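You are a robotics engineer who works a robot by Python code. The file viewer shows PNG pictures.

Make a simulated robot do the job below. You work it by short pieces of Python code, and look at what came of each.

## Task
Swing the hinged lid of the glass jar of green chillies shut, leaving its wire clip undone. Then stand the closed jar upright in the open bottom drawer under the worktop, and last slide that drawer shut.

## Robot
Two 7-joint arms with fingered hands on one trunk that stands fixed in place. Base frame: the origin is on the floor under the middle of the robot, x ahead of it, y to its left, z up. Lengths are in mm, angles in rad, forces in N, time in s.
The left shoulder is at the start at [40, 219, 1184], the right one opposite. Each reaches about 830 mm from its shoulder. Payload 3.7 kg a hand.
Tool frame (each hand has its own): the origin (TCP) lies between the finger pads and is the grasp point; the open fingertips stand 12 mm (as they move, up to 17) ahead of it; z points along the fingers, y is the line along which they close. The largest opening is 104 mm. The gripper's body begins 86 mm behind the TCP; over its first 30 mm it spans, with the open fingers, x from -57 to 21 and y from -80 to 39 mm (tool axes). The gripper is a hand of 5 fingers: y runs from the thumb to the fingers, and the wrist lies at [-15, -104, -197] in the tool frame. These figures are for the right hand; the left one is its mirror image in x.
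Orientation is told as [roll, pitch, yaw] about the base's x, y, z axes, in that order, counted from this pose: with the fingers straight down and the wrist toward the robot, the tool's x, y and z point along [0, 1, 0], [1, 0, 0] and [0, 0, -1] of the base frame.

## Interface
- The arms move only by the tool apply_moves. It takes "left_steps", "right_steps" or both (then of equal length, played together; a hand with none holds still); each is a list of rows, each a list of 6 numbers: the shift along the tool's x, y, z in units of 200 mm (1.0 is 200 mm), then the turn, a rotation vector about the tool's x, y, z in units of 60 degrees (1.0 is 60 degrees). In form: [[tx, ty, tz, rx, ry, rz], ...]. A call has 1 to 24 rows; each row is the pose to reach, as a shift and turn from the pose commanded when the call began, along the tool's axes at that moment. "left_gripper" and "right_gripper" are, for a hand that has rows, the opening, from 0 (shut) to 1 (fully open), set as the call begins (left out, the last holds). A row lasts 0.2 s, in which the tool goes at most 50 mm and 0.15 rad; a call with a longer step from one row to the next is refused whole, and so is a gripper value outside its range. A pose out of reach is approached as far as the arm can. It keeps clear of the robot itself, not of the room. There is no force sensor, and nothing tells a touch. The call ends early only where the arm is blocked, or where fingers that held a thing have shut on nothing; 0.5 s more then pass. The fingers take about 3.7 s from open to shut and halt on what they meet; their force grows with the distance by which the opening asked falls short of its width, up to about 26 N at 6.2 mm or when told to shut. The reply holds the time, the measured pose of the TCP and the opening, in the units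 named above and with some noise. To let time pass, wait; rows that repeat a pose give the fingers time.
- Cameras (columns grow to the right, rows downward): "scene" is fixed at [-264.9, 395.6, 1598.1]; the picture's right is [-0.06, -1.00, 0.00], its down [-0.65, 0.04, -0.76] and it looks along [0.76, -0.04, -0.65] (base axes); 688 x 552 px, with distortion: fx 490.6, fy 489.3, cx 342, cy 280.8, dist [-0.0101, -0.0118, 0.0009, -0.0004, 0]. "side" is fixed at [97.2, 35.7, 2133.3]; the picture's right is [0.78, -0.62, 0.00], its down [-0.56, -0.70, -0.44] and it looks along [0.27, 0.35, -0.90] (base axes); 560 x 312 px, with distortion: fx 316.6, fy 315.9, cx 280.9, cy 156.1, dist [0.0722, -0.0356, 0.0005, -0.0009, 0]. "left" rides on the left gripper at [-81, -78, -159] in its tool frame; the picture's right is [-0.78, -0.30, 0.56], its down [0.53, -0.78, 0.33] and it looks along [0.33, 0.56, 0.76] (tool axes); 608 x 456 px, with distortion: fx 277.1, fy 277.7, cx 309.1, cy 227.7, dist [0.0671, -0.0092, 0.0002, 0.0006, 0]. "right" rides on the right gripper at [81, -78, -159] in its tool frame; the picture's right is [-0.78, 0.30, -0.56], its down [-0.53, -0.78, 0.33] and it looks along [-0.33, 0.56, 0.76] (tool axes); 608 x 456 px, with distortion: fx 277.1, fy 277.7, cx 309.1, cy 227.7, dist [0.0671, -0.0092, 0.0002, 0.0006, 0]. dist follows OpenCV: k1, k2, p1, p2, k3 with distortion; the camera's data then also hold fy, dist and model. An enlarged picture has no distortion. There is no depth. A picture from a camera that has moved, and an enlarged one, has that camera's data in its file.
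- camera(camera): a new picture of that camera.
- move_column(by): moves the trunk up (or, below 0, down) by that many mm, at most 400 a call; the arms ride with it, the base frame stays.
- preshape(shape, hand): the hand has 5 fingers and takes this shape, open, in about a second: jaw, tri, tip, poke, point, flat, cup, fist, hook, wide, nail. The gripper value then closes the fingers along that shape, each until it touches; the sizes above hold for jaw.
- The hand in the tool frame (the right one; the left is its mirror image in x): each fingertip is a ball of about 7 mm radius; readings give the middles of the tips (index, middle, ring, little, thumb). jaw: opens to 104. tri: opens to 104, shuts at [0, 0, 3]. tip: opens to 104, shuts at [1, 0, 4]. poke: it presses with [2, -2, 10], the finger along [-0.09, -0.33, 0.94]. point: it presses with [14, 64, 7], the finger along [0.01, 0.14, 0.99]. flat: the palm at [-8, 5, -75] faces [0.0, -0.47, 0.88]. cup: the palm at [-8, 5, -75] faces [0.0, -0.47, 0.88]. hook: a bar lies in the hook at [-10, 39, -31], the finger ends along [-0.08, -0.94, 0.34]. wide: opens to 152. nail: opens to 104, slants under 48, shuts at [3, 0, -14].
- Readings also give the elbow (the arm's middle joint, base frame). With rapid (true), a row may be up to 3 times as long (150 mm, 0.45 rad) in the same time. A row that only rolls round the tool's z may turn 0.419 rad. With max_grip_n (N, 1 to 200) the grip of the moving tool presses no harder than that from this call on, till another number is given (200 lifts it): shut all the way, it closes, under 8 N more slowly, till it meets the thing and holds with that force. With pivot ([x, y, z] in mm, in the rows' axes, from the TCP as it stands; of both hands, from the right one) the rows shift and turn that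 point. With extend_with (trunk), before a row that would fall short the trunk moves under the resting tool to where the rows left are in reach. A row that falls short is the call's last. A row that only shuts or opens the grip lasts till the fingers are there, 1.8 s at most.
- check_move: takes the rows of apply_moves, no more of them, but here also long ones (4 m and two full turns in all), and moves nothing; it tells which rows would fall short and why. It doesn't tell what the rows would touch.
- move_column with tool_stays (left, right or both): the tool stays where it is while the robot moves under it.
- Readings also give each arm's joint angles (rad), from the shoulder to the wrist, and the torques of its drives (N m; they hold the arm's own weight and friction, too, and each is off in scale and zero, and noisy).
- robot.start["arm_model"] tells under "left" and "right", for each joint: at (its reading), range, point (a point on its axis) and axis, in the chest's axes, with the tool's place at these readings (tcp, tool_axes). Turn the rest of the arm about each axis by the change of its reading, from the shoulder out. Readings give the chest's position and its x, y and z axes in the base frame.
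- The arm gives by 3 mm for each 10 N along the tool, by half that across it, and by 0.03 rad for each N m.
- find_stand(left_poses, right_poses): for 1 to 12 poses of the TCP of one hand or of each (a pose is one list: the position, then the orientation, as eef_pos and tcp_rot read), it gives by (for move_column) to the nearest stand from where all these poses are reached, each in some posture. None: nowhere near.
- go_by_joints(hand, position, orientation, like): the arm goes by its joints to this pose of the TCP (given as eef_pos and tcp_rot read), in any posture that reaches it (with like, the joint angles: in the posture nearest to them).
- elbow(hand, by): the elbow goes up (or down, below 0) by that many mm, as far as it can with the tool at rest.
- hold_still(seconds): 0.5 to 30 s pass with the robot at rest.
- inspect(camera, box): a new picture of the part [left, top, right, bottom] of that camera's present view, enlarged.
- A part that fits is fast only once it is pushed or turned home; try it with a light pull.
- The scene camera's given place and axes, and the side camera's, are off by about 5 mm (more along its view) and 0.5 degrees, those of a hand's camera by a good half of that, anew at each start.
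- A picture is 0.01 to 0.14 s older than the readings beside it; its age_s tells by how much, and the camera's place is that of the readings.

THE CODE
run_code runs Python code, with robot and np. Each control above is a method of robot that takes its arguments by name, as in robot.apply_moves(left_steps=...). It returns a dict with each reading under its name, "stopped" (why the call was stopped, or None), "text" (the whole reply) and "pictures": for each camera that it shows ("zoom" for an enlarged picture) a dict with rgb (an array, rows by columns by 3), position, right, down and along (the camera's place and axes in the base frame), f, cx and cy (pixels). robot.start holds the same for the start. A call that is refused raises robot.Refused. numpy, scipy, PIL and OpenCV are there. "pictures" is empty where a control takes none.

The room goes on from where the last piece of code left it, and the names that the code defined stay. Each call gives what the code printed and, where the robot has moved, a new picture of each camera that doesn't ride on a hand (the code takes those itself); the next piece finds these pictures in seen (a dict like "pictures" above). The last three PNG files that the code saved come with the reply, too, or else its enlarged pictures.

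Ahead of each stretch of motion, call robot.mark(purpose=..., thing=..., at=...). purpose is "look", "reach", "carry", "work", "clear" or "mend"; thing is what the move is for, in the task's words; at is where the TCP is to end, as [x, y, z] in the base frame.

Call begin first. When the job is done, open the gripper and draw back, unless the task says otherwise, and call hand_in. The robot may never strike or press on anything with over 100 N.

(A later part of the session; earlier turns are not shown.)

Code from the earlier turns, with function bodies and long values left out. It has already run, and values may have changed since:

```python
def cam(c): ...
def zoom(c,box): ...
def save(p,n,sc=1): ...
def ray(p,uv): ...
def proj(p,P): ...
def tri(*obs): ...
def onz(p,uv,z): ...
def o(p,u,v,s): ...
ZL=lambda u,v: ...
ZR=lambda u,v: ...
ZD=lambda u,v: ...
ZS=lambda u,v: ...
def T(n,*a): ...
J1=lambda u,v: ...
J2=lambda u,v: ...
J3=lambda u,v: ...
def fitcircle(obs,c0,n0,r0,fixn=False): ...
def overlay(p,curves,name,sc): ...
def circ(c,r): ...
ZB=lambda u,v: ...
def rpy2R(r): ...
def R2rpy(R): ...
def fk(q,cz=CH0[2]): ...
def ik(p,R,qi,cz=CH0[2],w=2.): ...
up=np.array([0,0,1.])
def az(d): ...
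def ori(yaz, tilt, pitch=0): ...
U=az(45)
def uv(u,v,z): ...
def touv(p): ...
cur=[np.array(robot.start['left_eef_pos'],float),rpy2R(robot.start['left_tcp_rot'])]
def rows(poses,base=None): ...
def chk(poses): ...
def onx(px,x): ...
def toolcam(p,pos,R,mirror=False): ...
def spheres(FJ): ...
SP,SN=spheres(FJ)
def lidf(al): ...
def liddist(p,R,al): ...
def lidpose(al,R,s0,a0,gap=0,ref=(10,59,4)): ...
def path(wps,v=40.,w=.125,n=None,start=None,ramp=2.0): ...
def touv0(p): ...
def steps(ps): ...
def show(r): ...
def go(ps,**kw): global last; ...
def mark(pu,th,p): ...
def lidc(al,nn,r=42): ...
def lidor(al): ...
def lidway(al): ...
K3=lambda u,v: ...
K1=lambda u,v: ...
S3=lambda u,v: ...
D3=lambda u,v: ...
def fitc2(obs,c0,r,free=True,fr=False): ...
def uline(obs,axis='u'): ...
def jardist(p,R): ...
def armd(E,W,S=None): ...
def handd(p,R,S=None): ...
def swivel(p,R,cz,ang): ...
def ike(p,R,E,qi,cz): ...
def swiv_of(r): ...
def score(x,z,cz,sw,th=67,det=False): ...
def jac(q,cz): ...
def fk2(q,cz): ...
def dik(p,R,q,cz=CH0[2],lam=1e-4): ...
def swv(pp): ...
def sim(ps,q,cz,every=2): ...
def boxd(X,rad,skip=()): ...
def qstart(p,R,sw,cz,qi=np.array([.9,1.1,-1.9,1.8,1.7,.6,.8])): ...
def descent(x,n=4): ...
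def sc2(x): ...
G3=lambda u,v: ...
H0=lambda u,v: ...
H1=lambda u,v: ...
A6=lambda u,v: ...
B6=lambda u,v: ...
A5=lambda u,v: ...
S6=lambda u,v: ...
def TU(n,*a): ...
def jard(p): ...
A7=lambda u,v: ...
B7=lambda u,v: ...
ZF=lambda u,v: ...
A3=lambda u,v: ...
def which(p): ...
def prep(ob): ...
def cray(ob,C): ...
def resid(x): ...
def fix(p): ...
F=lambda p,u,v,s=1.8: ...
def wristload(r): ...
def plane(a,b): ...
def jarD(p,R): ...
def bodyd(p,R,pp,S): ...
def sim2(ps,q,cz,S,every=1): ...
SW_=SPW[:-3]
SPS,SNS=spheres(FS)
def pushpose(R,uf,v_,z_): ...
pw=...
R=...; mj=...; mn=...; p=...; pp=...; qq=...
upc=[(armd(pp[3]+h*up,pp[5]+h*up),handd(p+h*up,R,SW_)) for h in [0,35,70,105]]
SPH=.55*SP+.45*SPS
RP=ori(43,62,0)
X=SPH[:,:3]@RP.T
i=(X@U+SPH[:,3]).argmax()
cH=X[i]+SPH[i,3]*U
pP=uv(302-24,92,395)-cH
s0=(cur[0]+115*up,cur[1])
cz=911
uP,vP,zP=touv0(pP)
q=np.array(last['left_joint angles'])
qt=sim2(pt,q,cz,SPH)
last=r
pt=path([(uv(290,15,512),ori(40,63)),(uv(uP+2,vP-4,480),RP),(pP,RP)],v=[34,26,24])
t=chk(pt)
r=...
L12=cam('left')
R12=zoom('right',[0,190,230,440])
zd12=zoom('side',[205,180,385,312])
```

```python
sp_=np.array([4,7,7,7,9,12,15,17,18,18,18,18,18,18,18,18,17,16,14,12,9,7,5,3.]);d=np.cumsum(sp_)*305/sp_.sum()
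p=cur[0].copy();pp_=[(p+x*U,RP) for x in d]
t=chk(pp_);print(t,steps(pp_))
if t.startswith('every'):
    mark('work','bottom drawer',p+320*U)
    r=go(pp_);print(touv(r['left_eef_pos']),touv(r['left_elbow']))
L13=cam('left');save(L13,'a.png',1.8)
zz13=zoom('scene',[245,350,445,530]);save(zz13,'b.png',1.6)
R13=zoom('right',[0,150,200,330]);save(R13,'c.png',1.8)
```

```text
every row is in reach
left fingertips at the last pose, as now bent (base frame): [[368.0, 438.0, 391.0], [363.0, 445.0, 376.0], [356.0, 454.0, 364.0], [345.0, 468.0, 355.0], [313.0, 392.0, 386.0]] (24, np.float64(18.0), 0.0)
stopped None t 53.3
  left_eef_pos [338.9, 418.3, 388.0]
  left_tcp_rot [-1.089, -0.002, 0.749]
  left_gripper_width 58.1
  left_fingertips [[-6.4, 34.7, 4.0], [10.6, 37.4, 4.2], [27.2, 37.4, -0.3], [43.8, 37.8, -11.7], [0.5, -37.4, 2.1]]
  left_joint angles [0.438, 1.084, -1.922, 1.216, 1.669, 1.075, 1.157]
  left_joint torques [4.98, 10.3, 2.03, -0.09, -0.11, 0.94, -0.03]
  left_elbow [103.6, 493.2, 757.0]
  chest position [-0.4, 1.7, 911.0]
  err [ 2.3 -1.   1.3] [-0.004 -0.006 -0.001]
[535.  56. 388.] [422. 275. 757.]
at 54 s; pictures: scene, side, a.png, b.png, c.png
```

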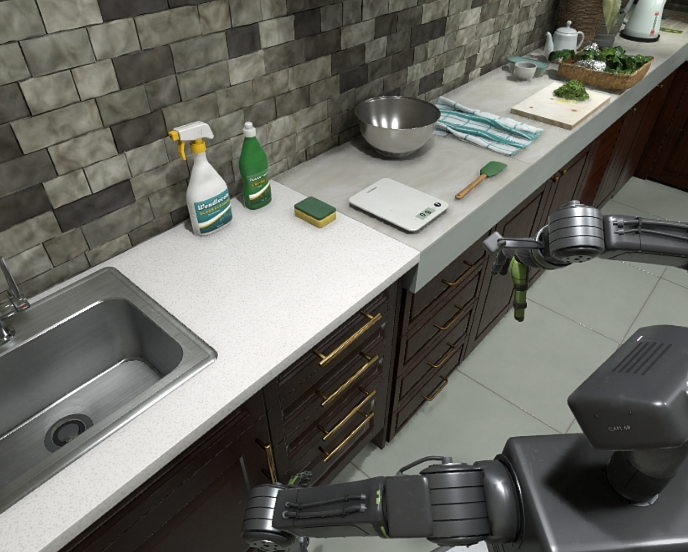

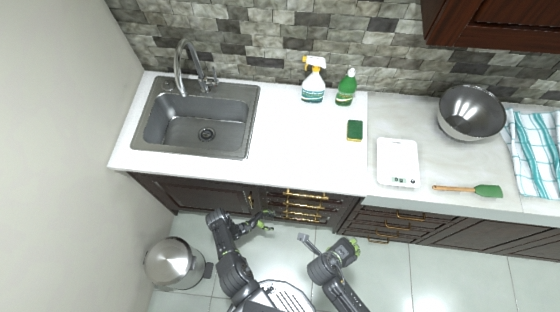

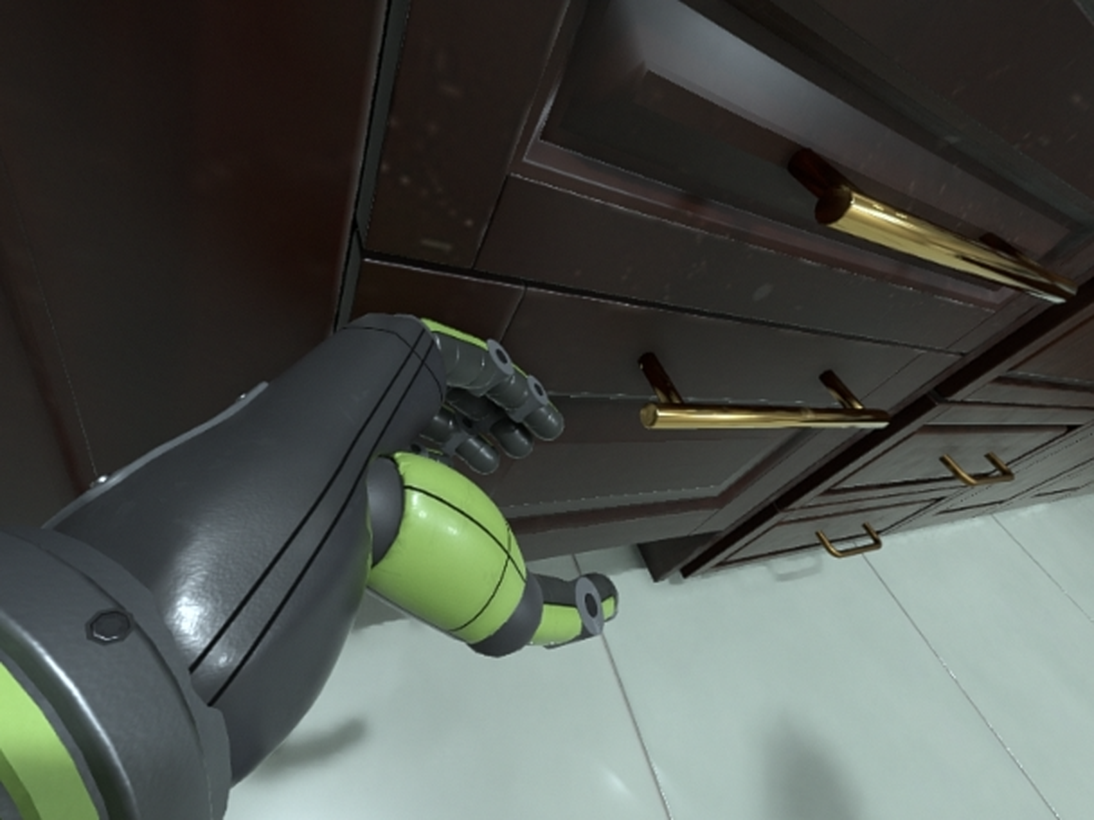

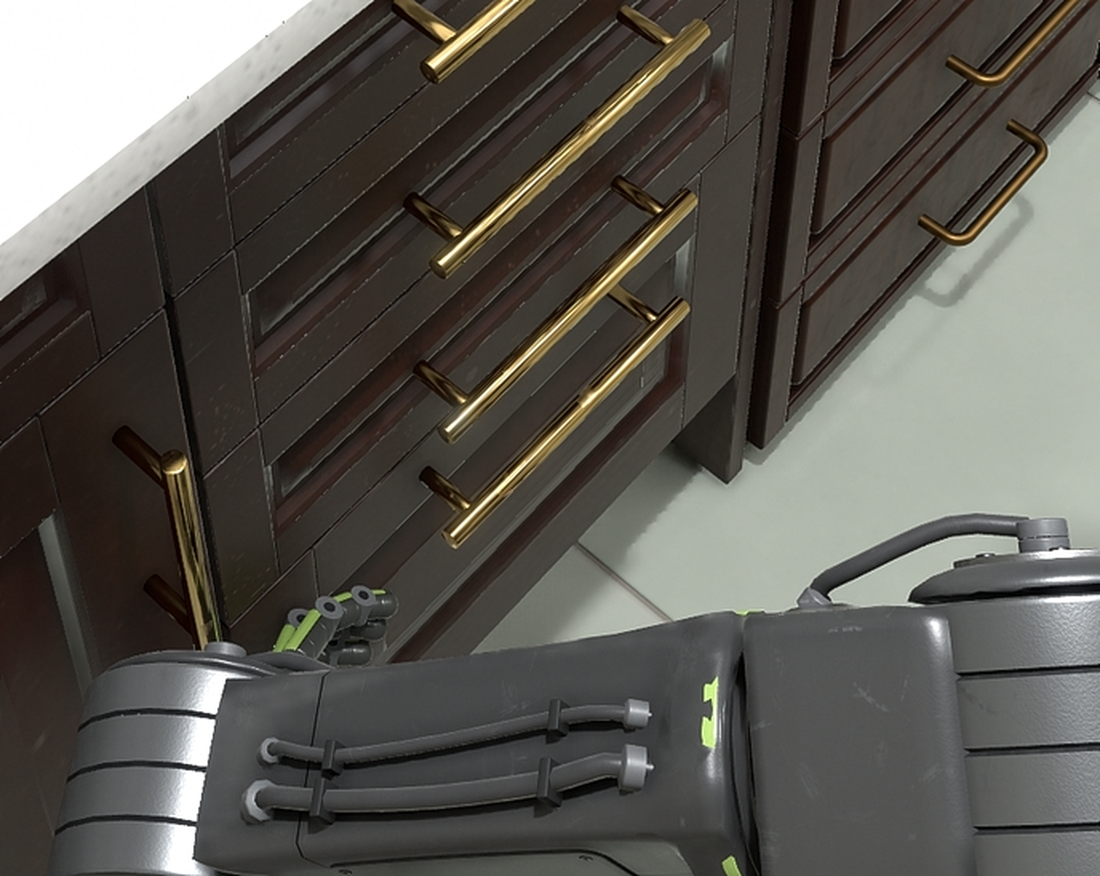

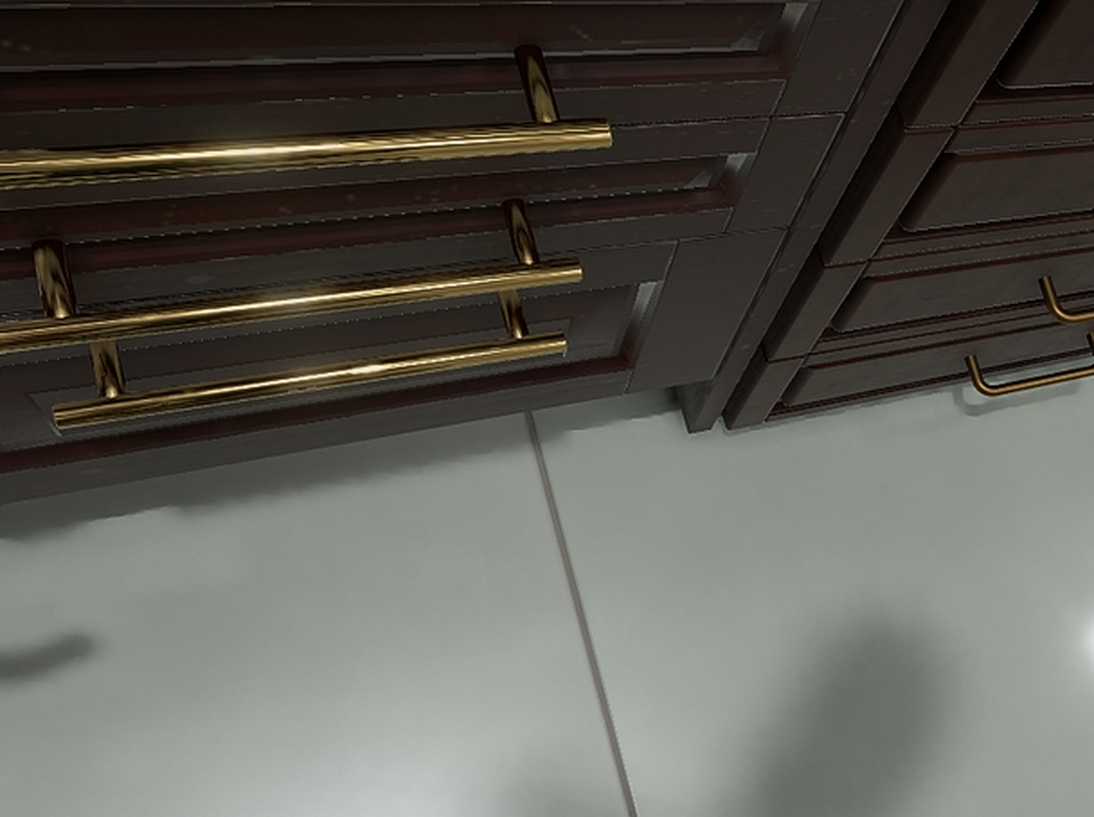

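```python
for n,a in [('h0L',[F(L13,647,415),F(zz13,450,540,1.6),F(R13,54,417)]),('h3L',[F(L13,831,204),F(zz13,446,436,1.6)]),('h0R',[F(L13,888,418),F(zz13,683,304,1.6),F(R13,565,343)]),('h3R',[F(L13,1072,290),F(zz13,692,196,1.6),F(R13,581,270)])]:
    X_,e=tri(*a);print(n,touv0(X_).round(1),e)
z=zoom('left',[180,110,330,200]);save(np.clip(z['rgb'].astype(float)*2.5,0,255).astype(np.uint8),'a.png',1.8)
```

```text
h0L [564.    4.7 403.9] [0.9, 0.8, 1.0]
h3L [564.7   4.4 507.6] [0.8, 0.8]
h0R [ 561.5 -194.5  408.6] [0.4, 1.3, 1.0]
h3R [ 561.9 -195.2  510.9] [0.5, 0.8, 0.4]
at 54 s; pictures: a.png
```

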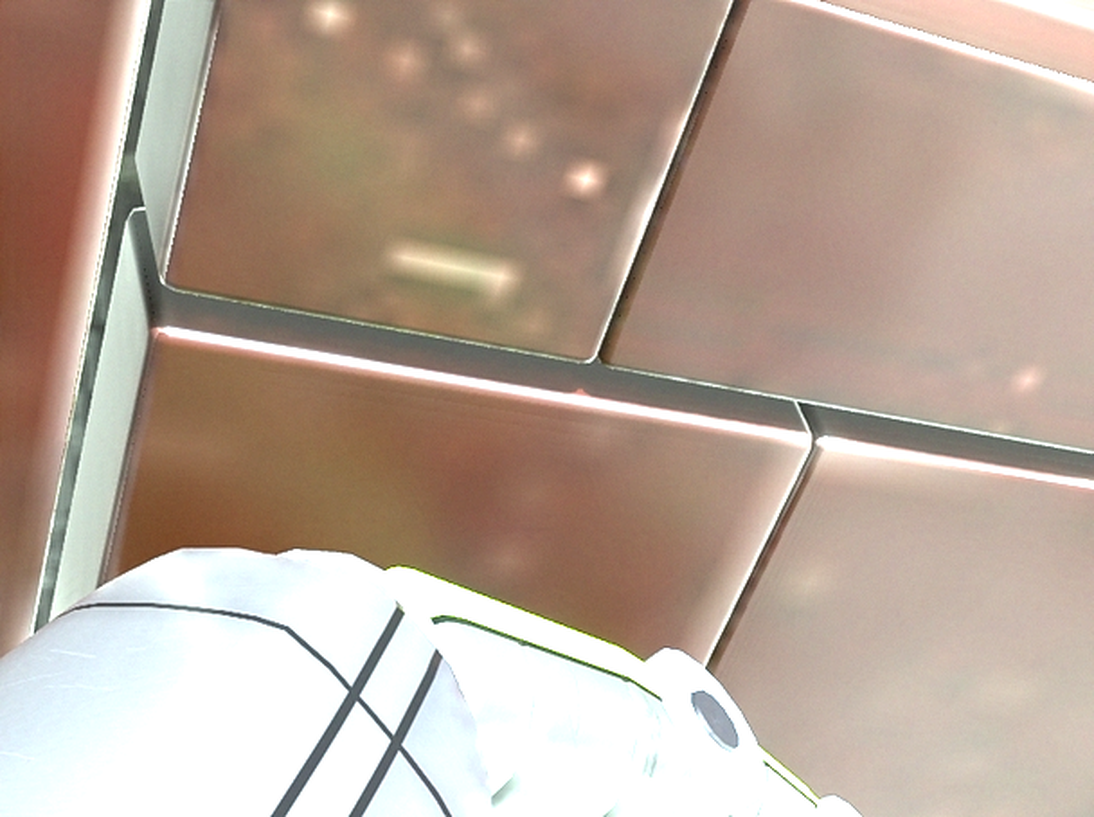

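```python
pe=cur[0]-130*U+40*up
ps=path([(pe,RP)],v=22);t=chk(ps);print(t,steps(ps))
if t.startswith('every'):
    mark('clear','bottom drawer',pe)
    r=go(ps,left_gripper=1)
zz14=zoom('scene',[245,350,445,530]);save(zz14,'b.png',1.6)
L14=cam('left');save(L14,'a.png',1.6)
```

```text
every row is in reach
left fingertips at the last pose, as now bent (base frame): [[276.0, 347.0, 431.0], [271.0, 353.0, 416.0], [265.0, 362.0, 404.0], [253.0, 376.0, 395.0], [221.0, 300.0, 426.0]] (9, np.float64(19.4), 0.0)
stopped None t 56.0
  left_eef_pos [245.5, 328.1, 429.3]
  left_tcp_rot [-1.086, -0.002, 0.751]
  left_gripper_width 152.0
  left_fingertips [[-5.9, 83.5, -14.1], [10.9, 83.0, -12.7], [27.9, 83.1, -17.2], [45.2, 77.7, -37.2], [-0.2, -83.8, -14.3]]
  left_joint angles [0.311, 1.175, -1.955, 1.681, 1.758, 1.29, 0.756]
  left_joint torques [2.67, 9.32, 1.07, 1.83, -0.56, 0.86, -0.01]
  left_elbow [72.8, 503.7, 776.0]
  chest position [-0.7, 1.6, 910.8]
  err [0.9 0.7 2.6] [-0.001 -0.004  0.001]
at 56 s; pictures: scene, side, b.png, a.png
```

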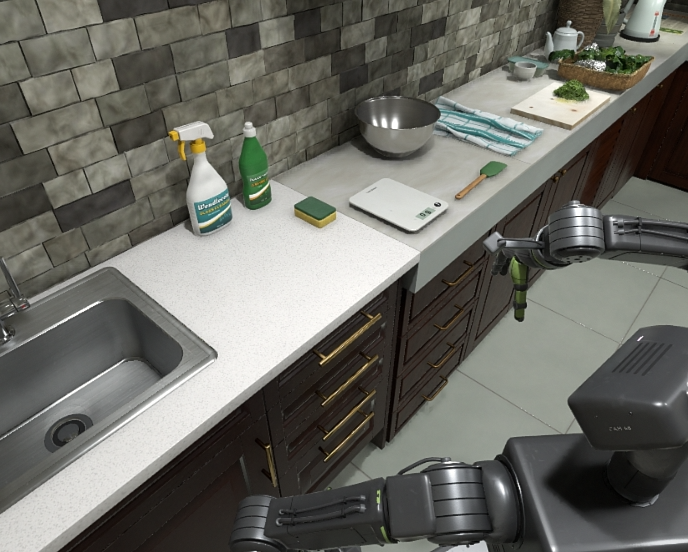

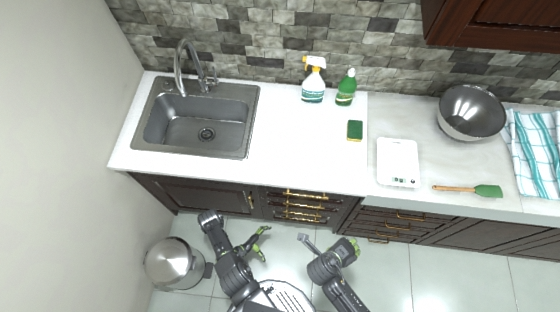

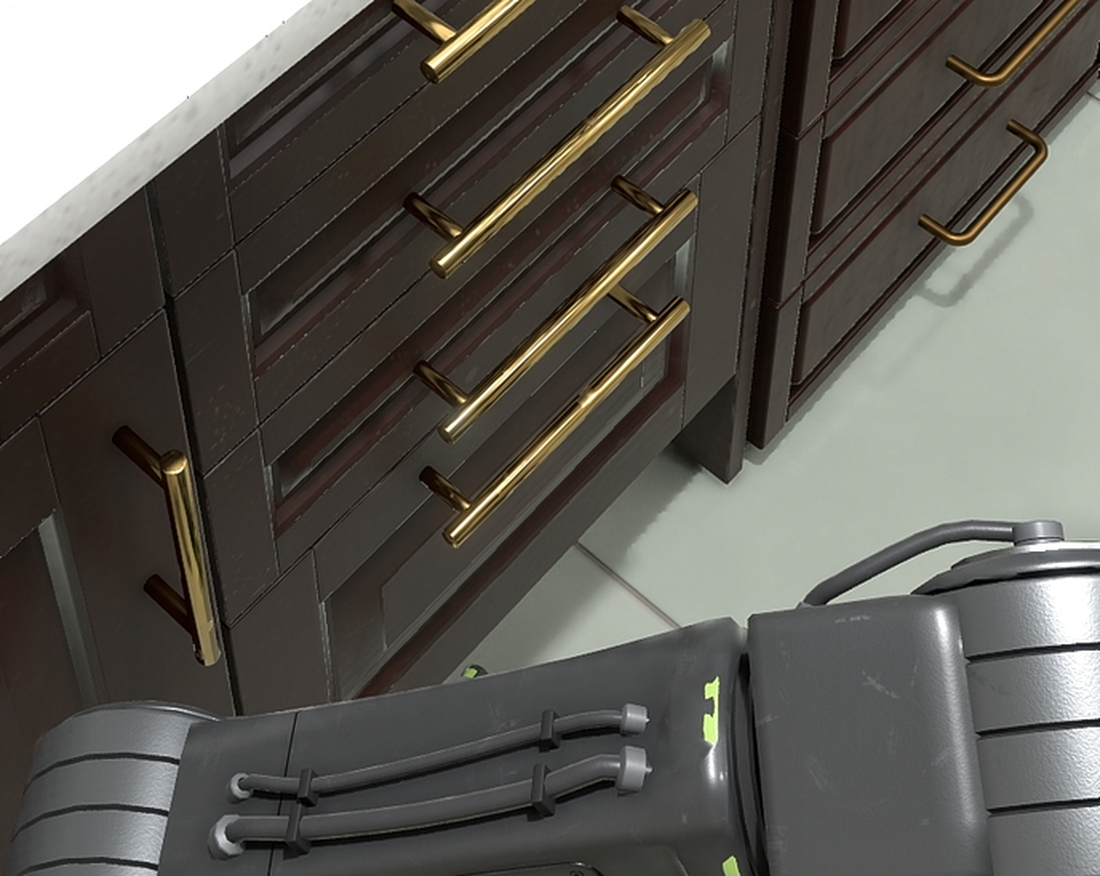

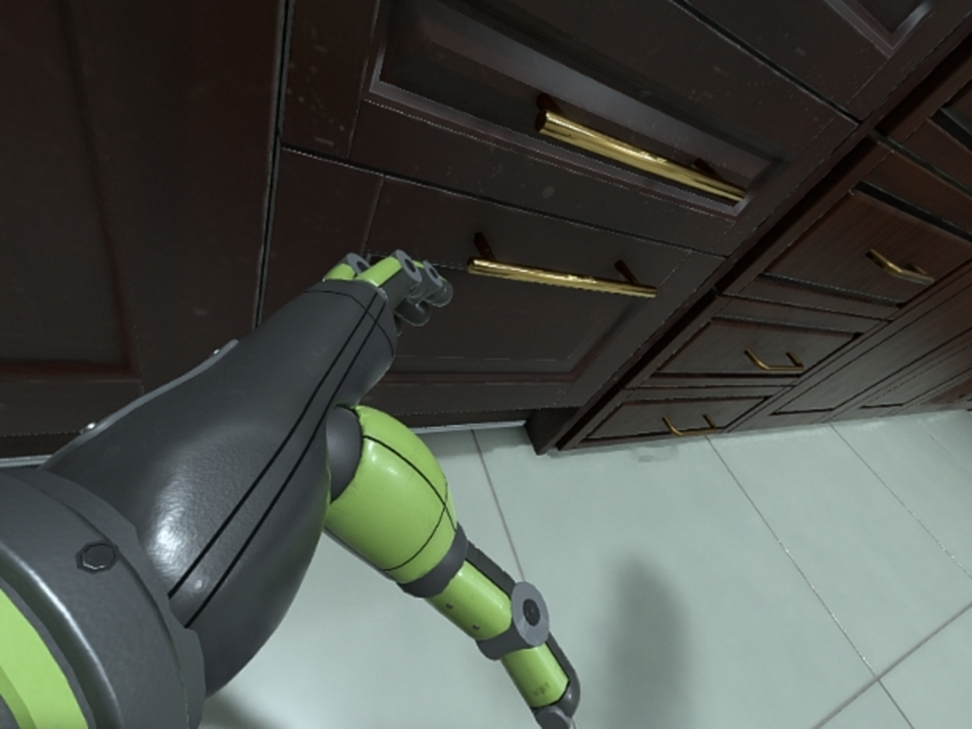

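Request:
hand_in()

```text
Handed in.
```

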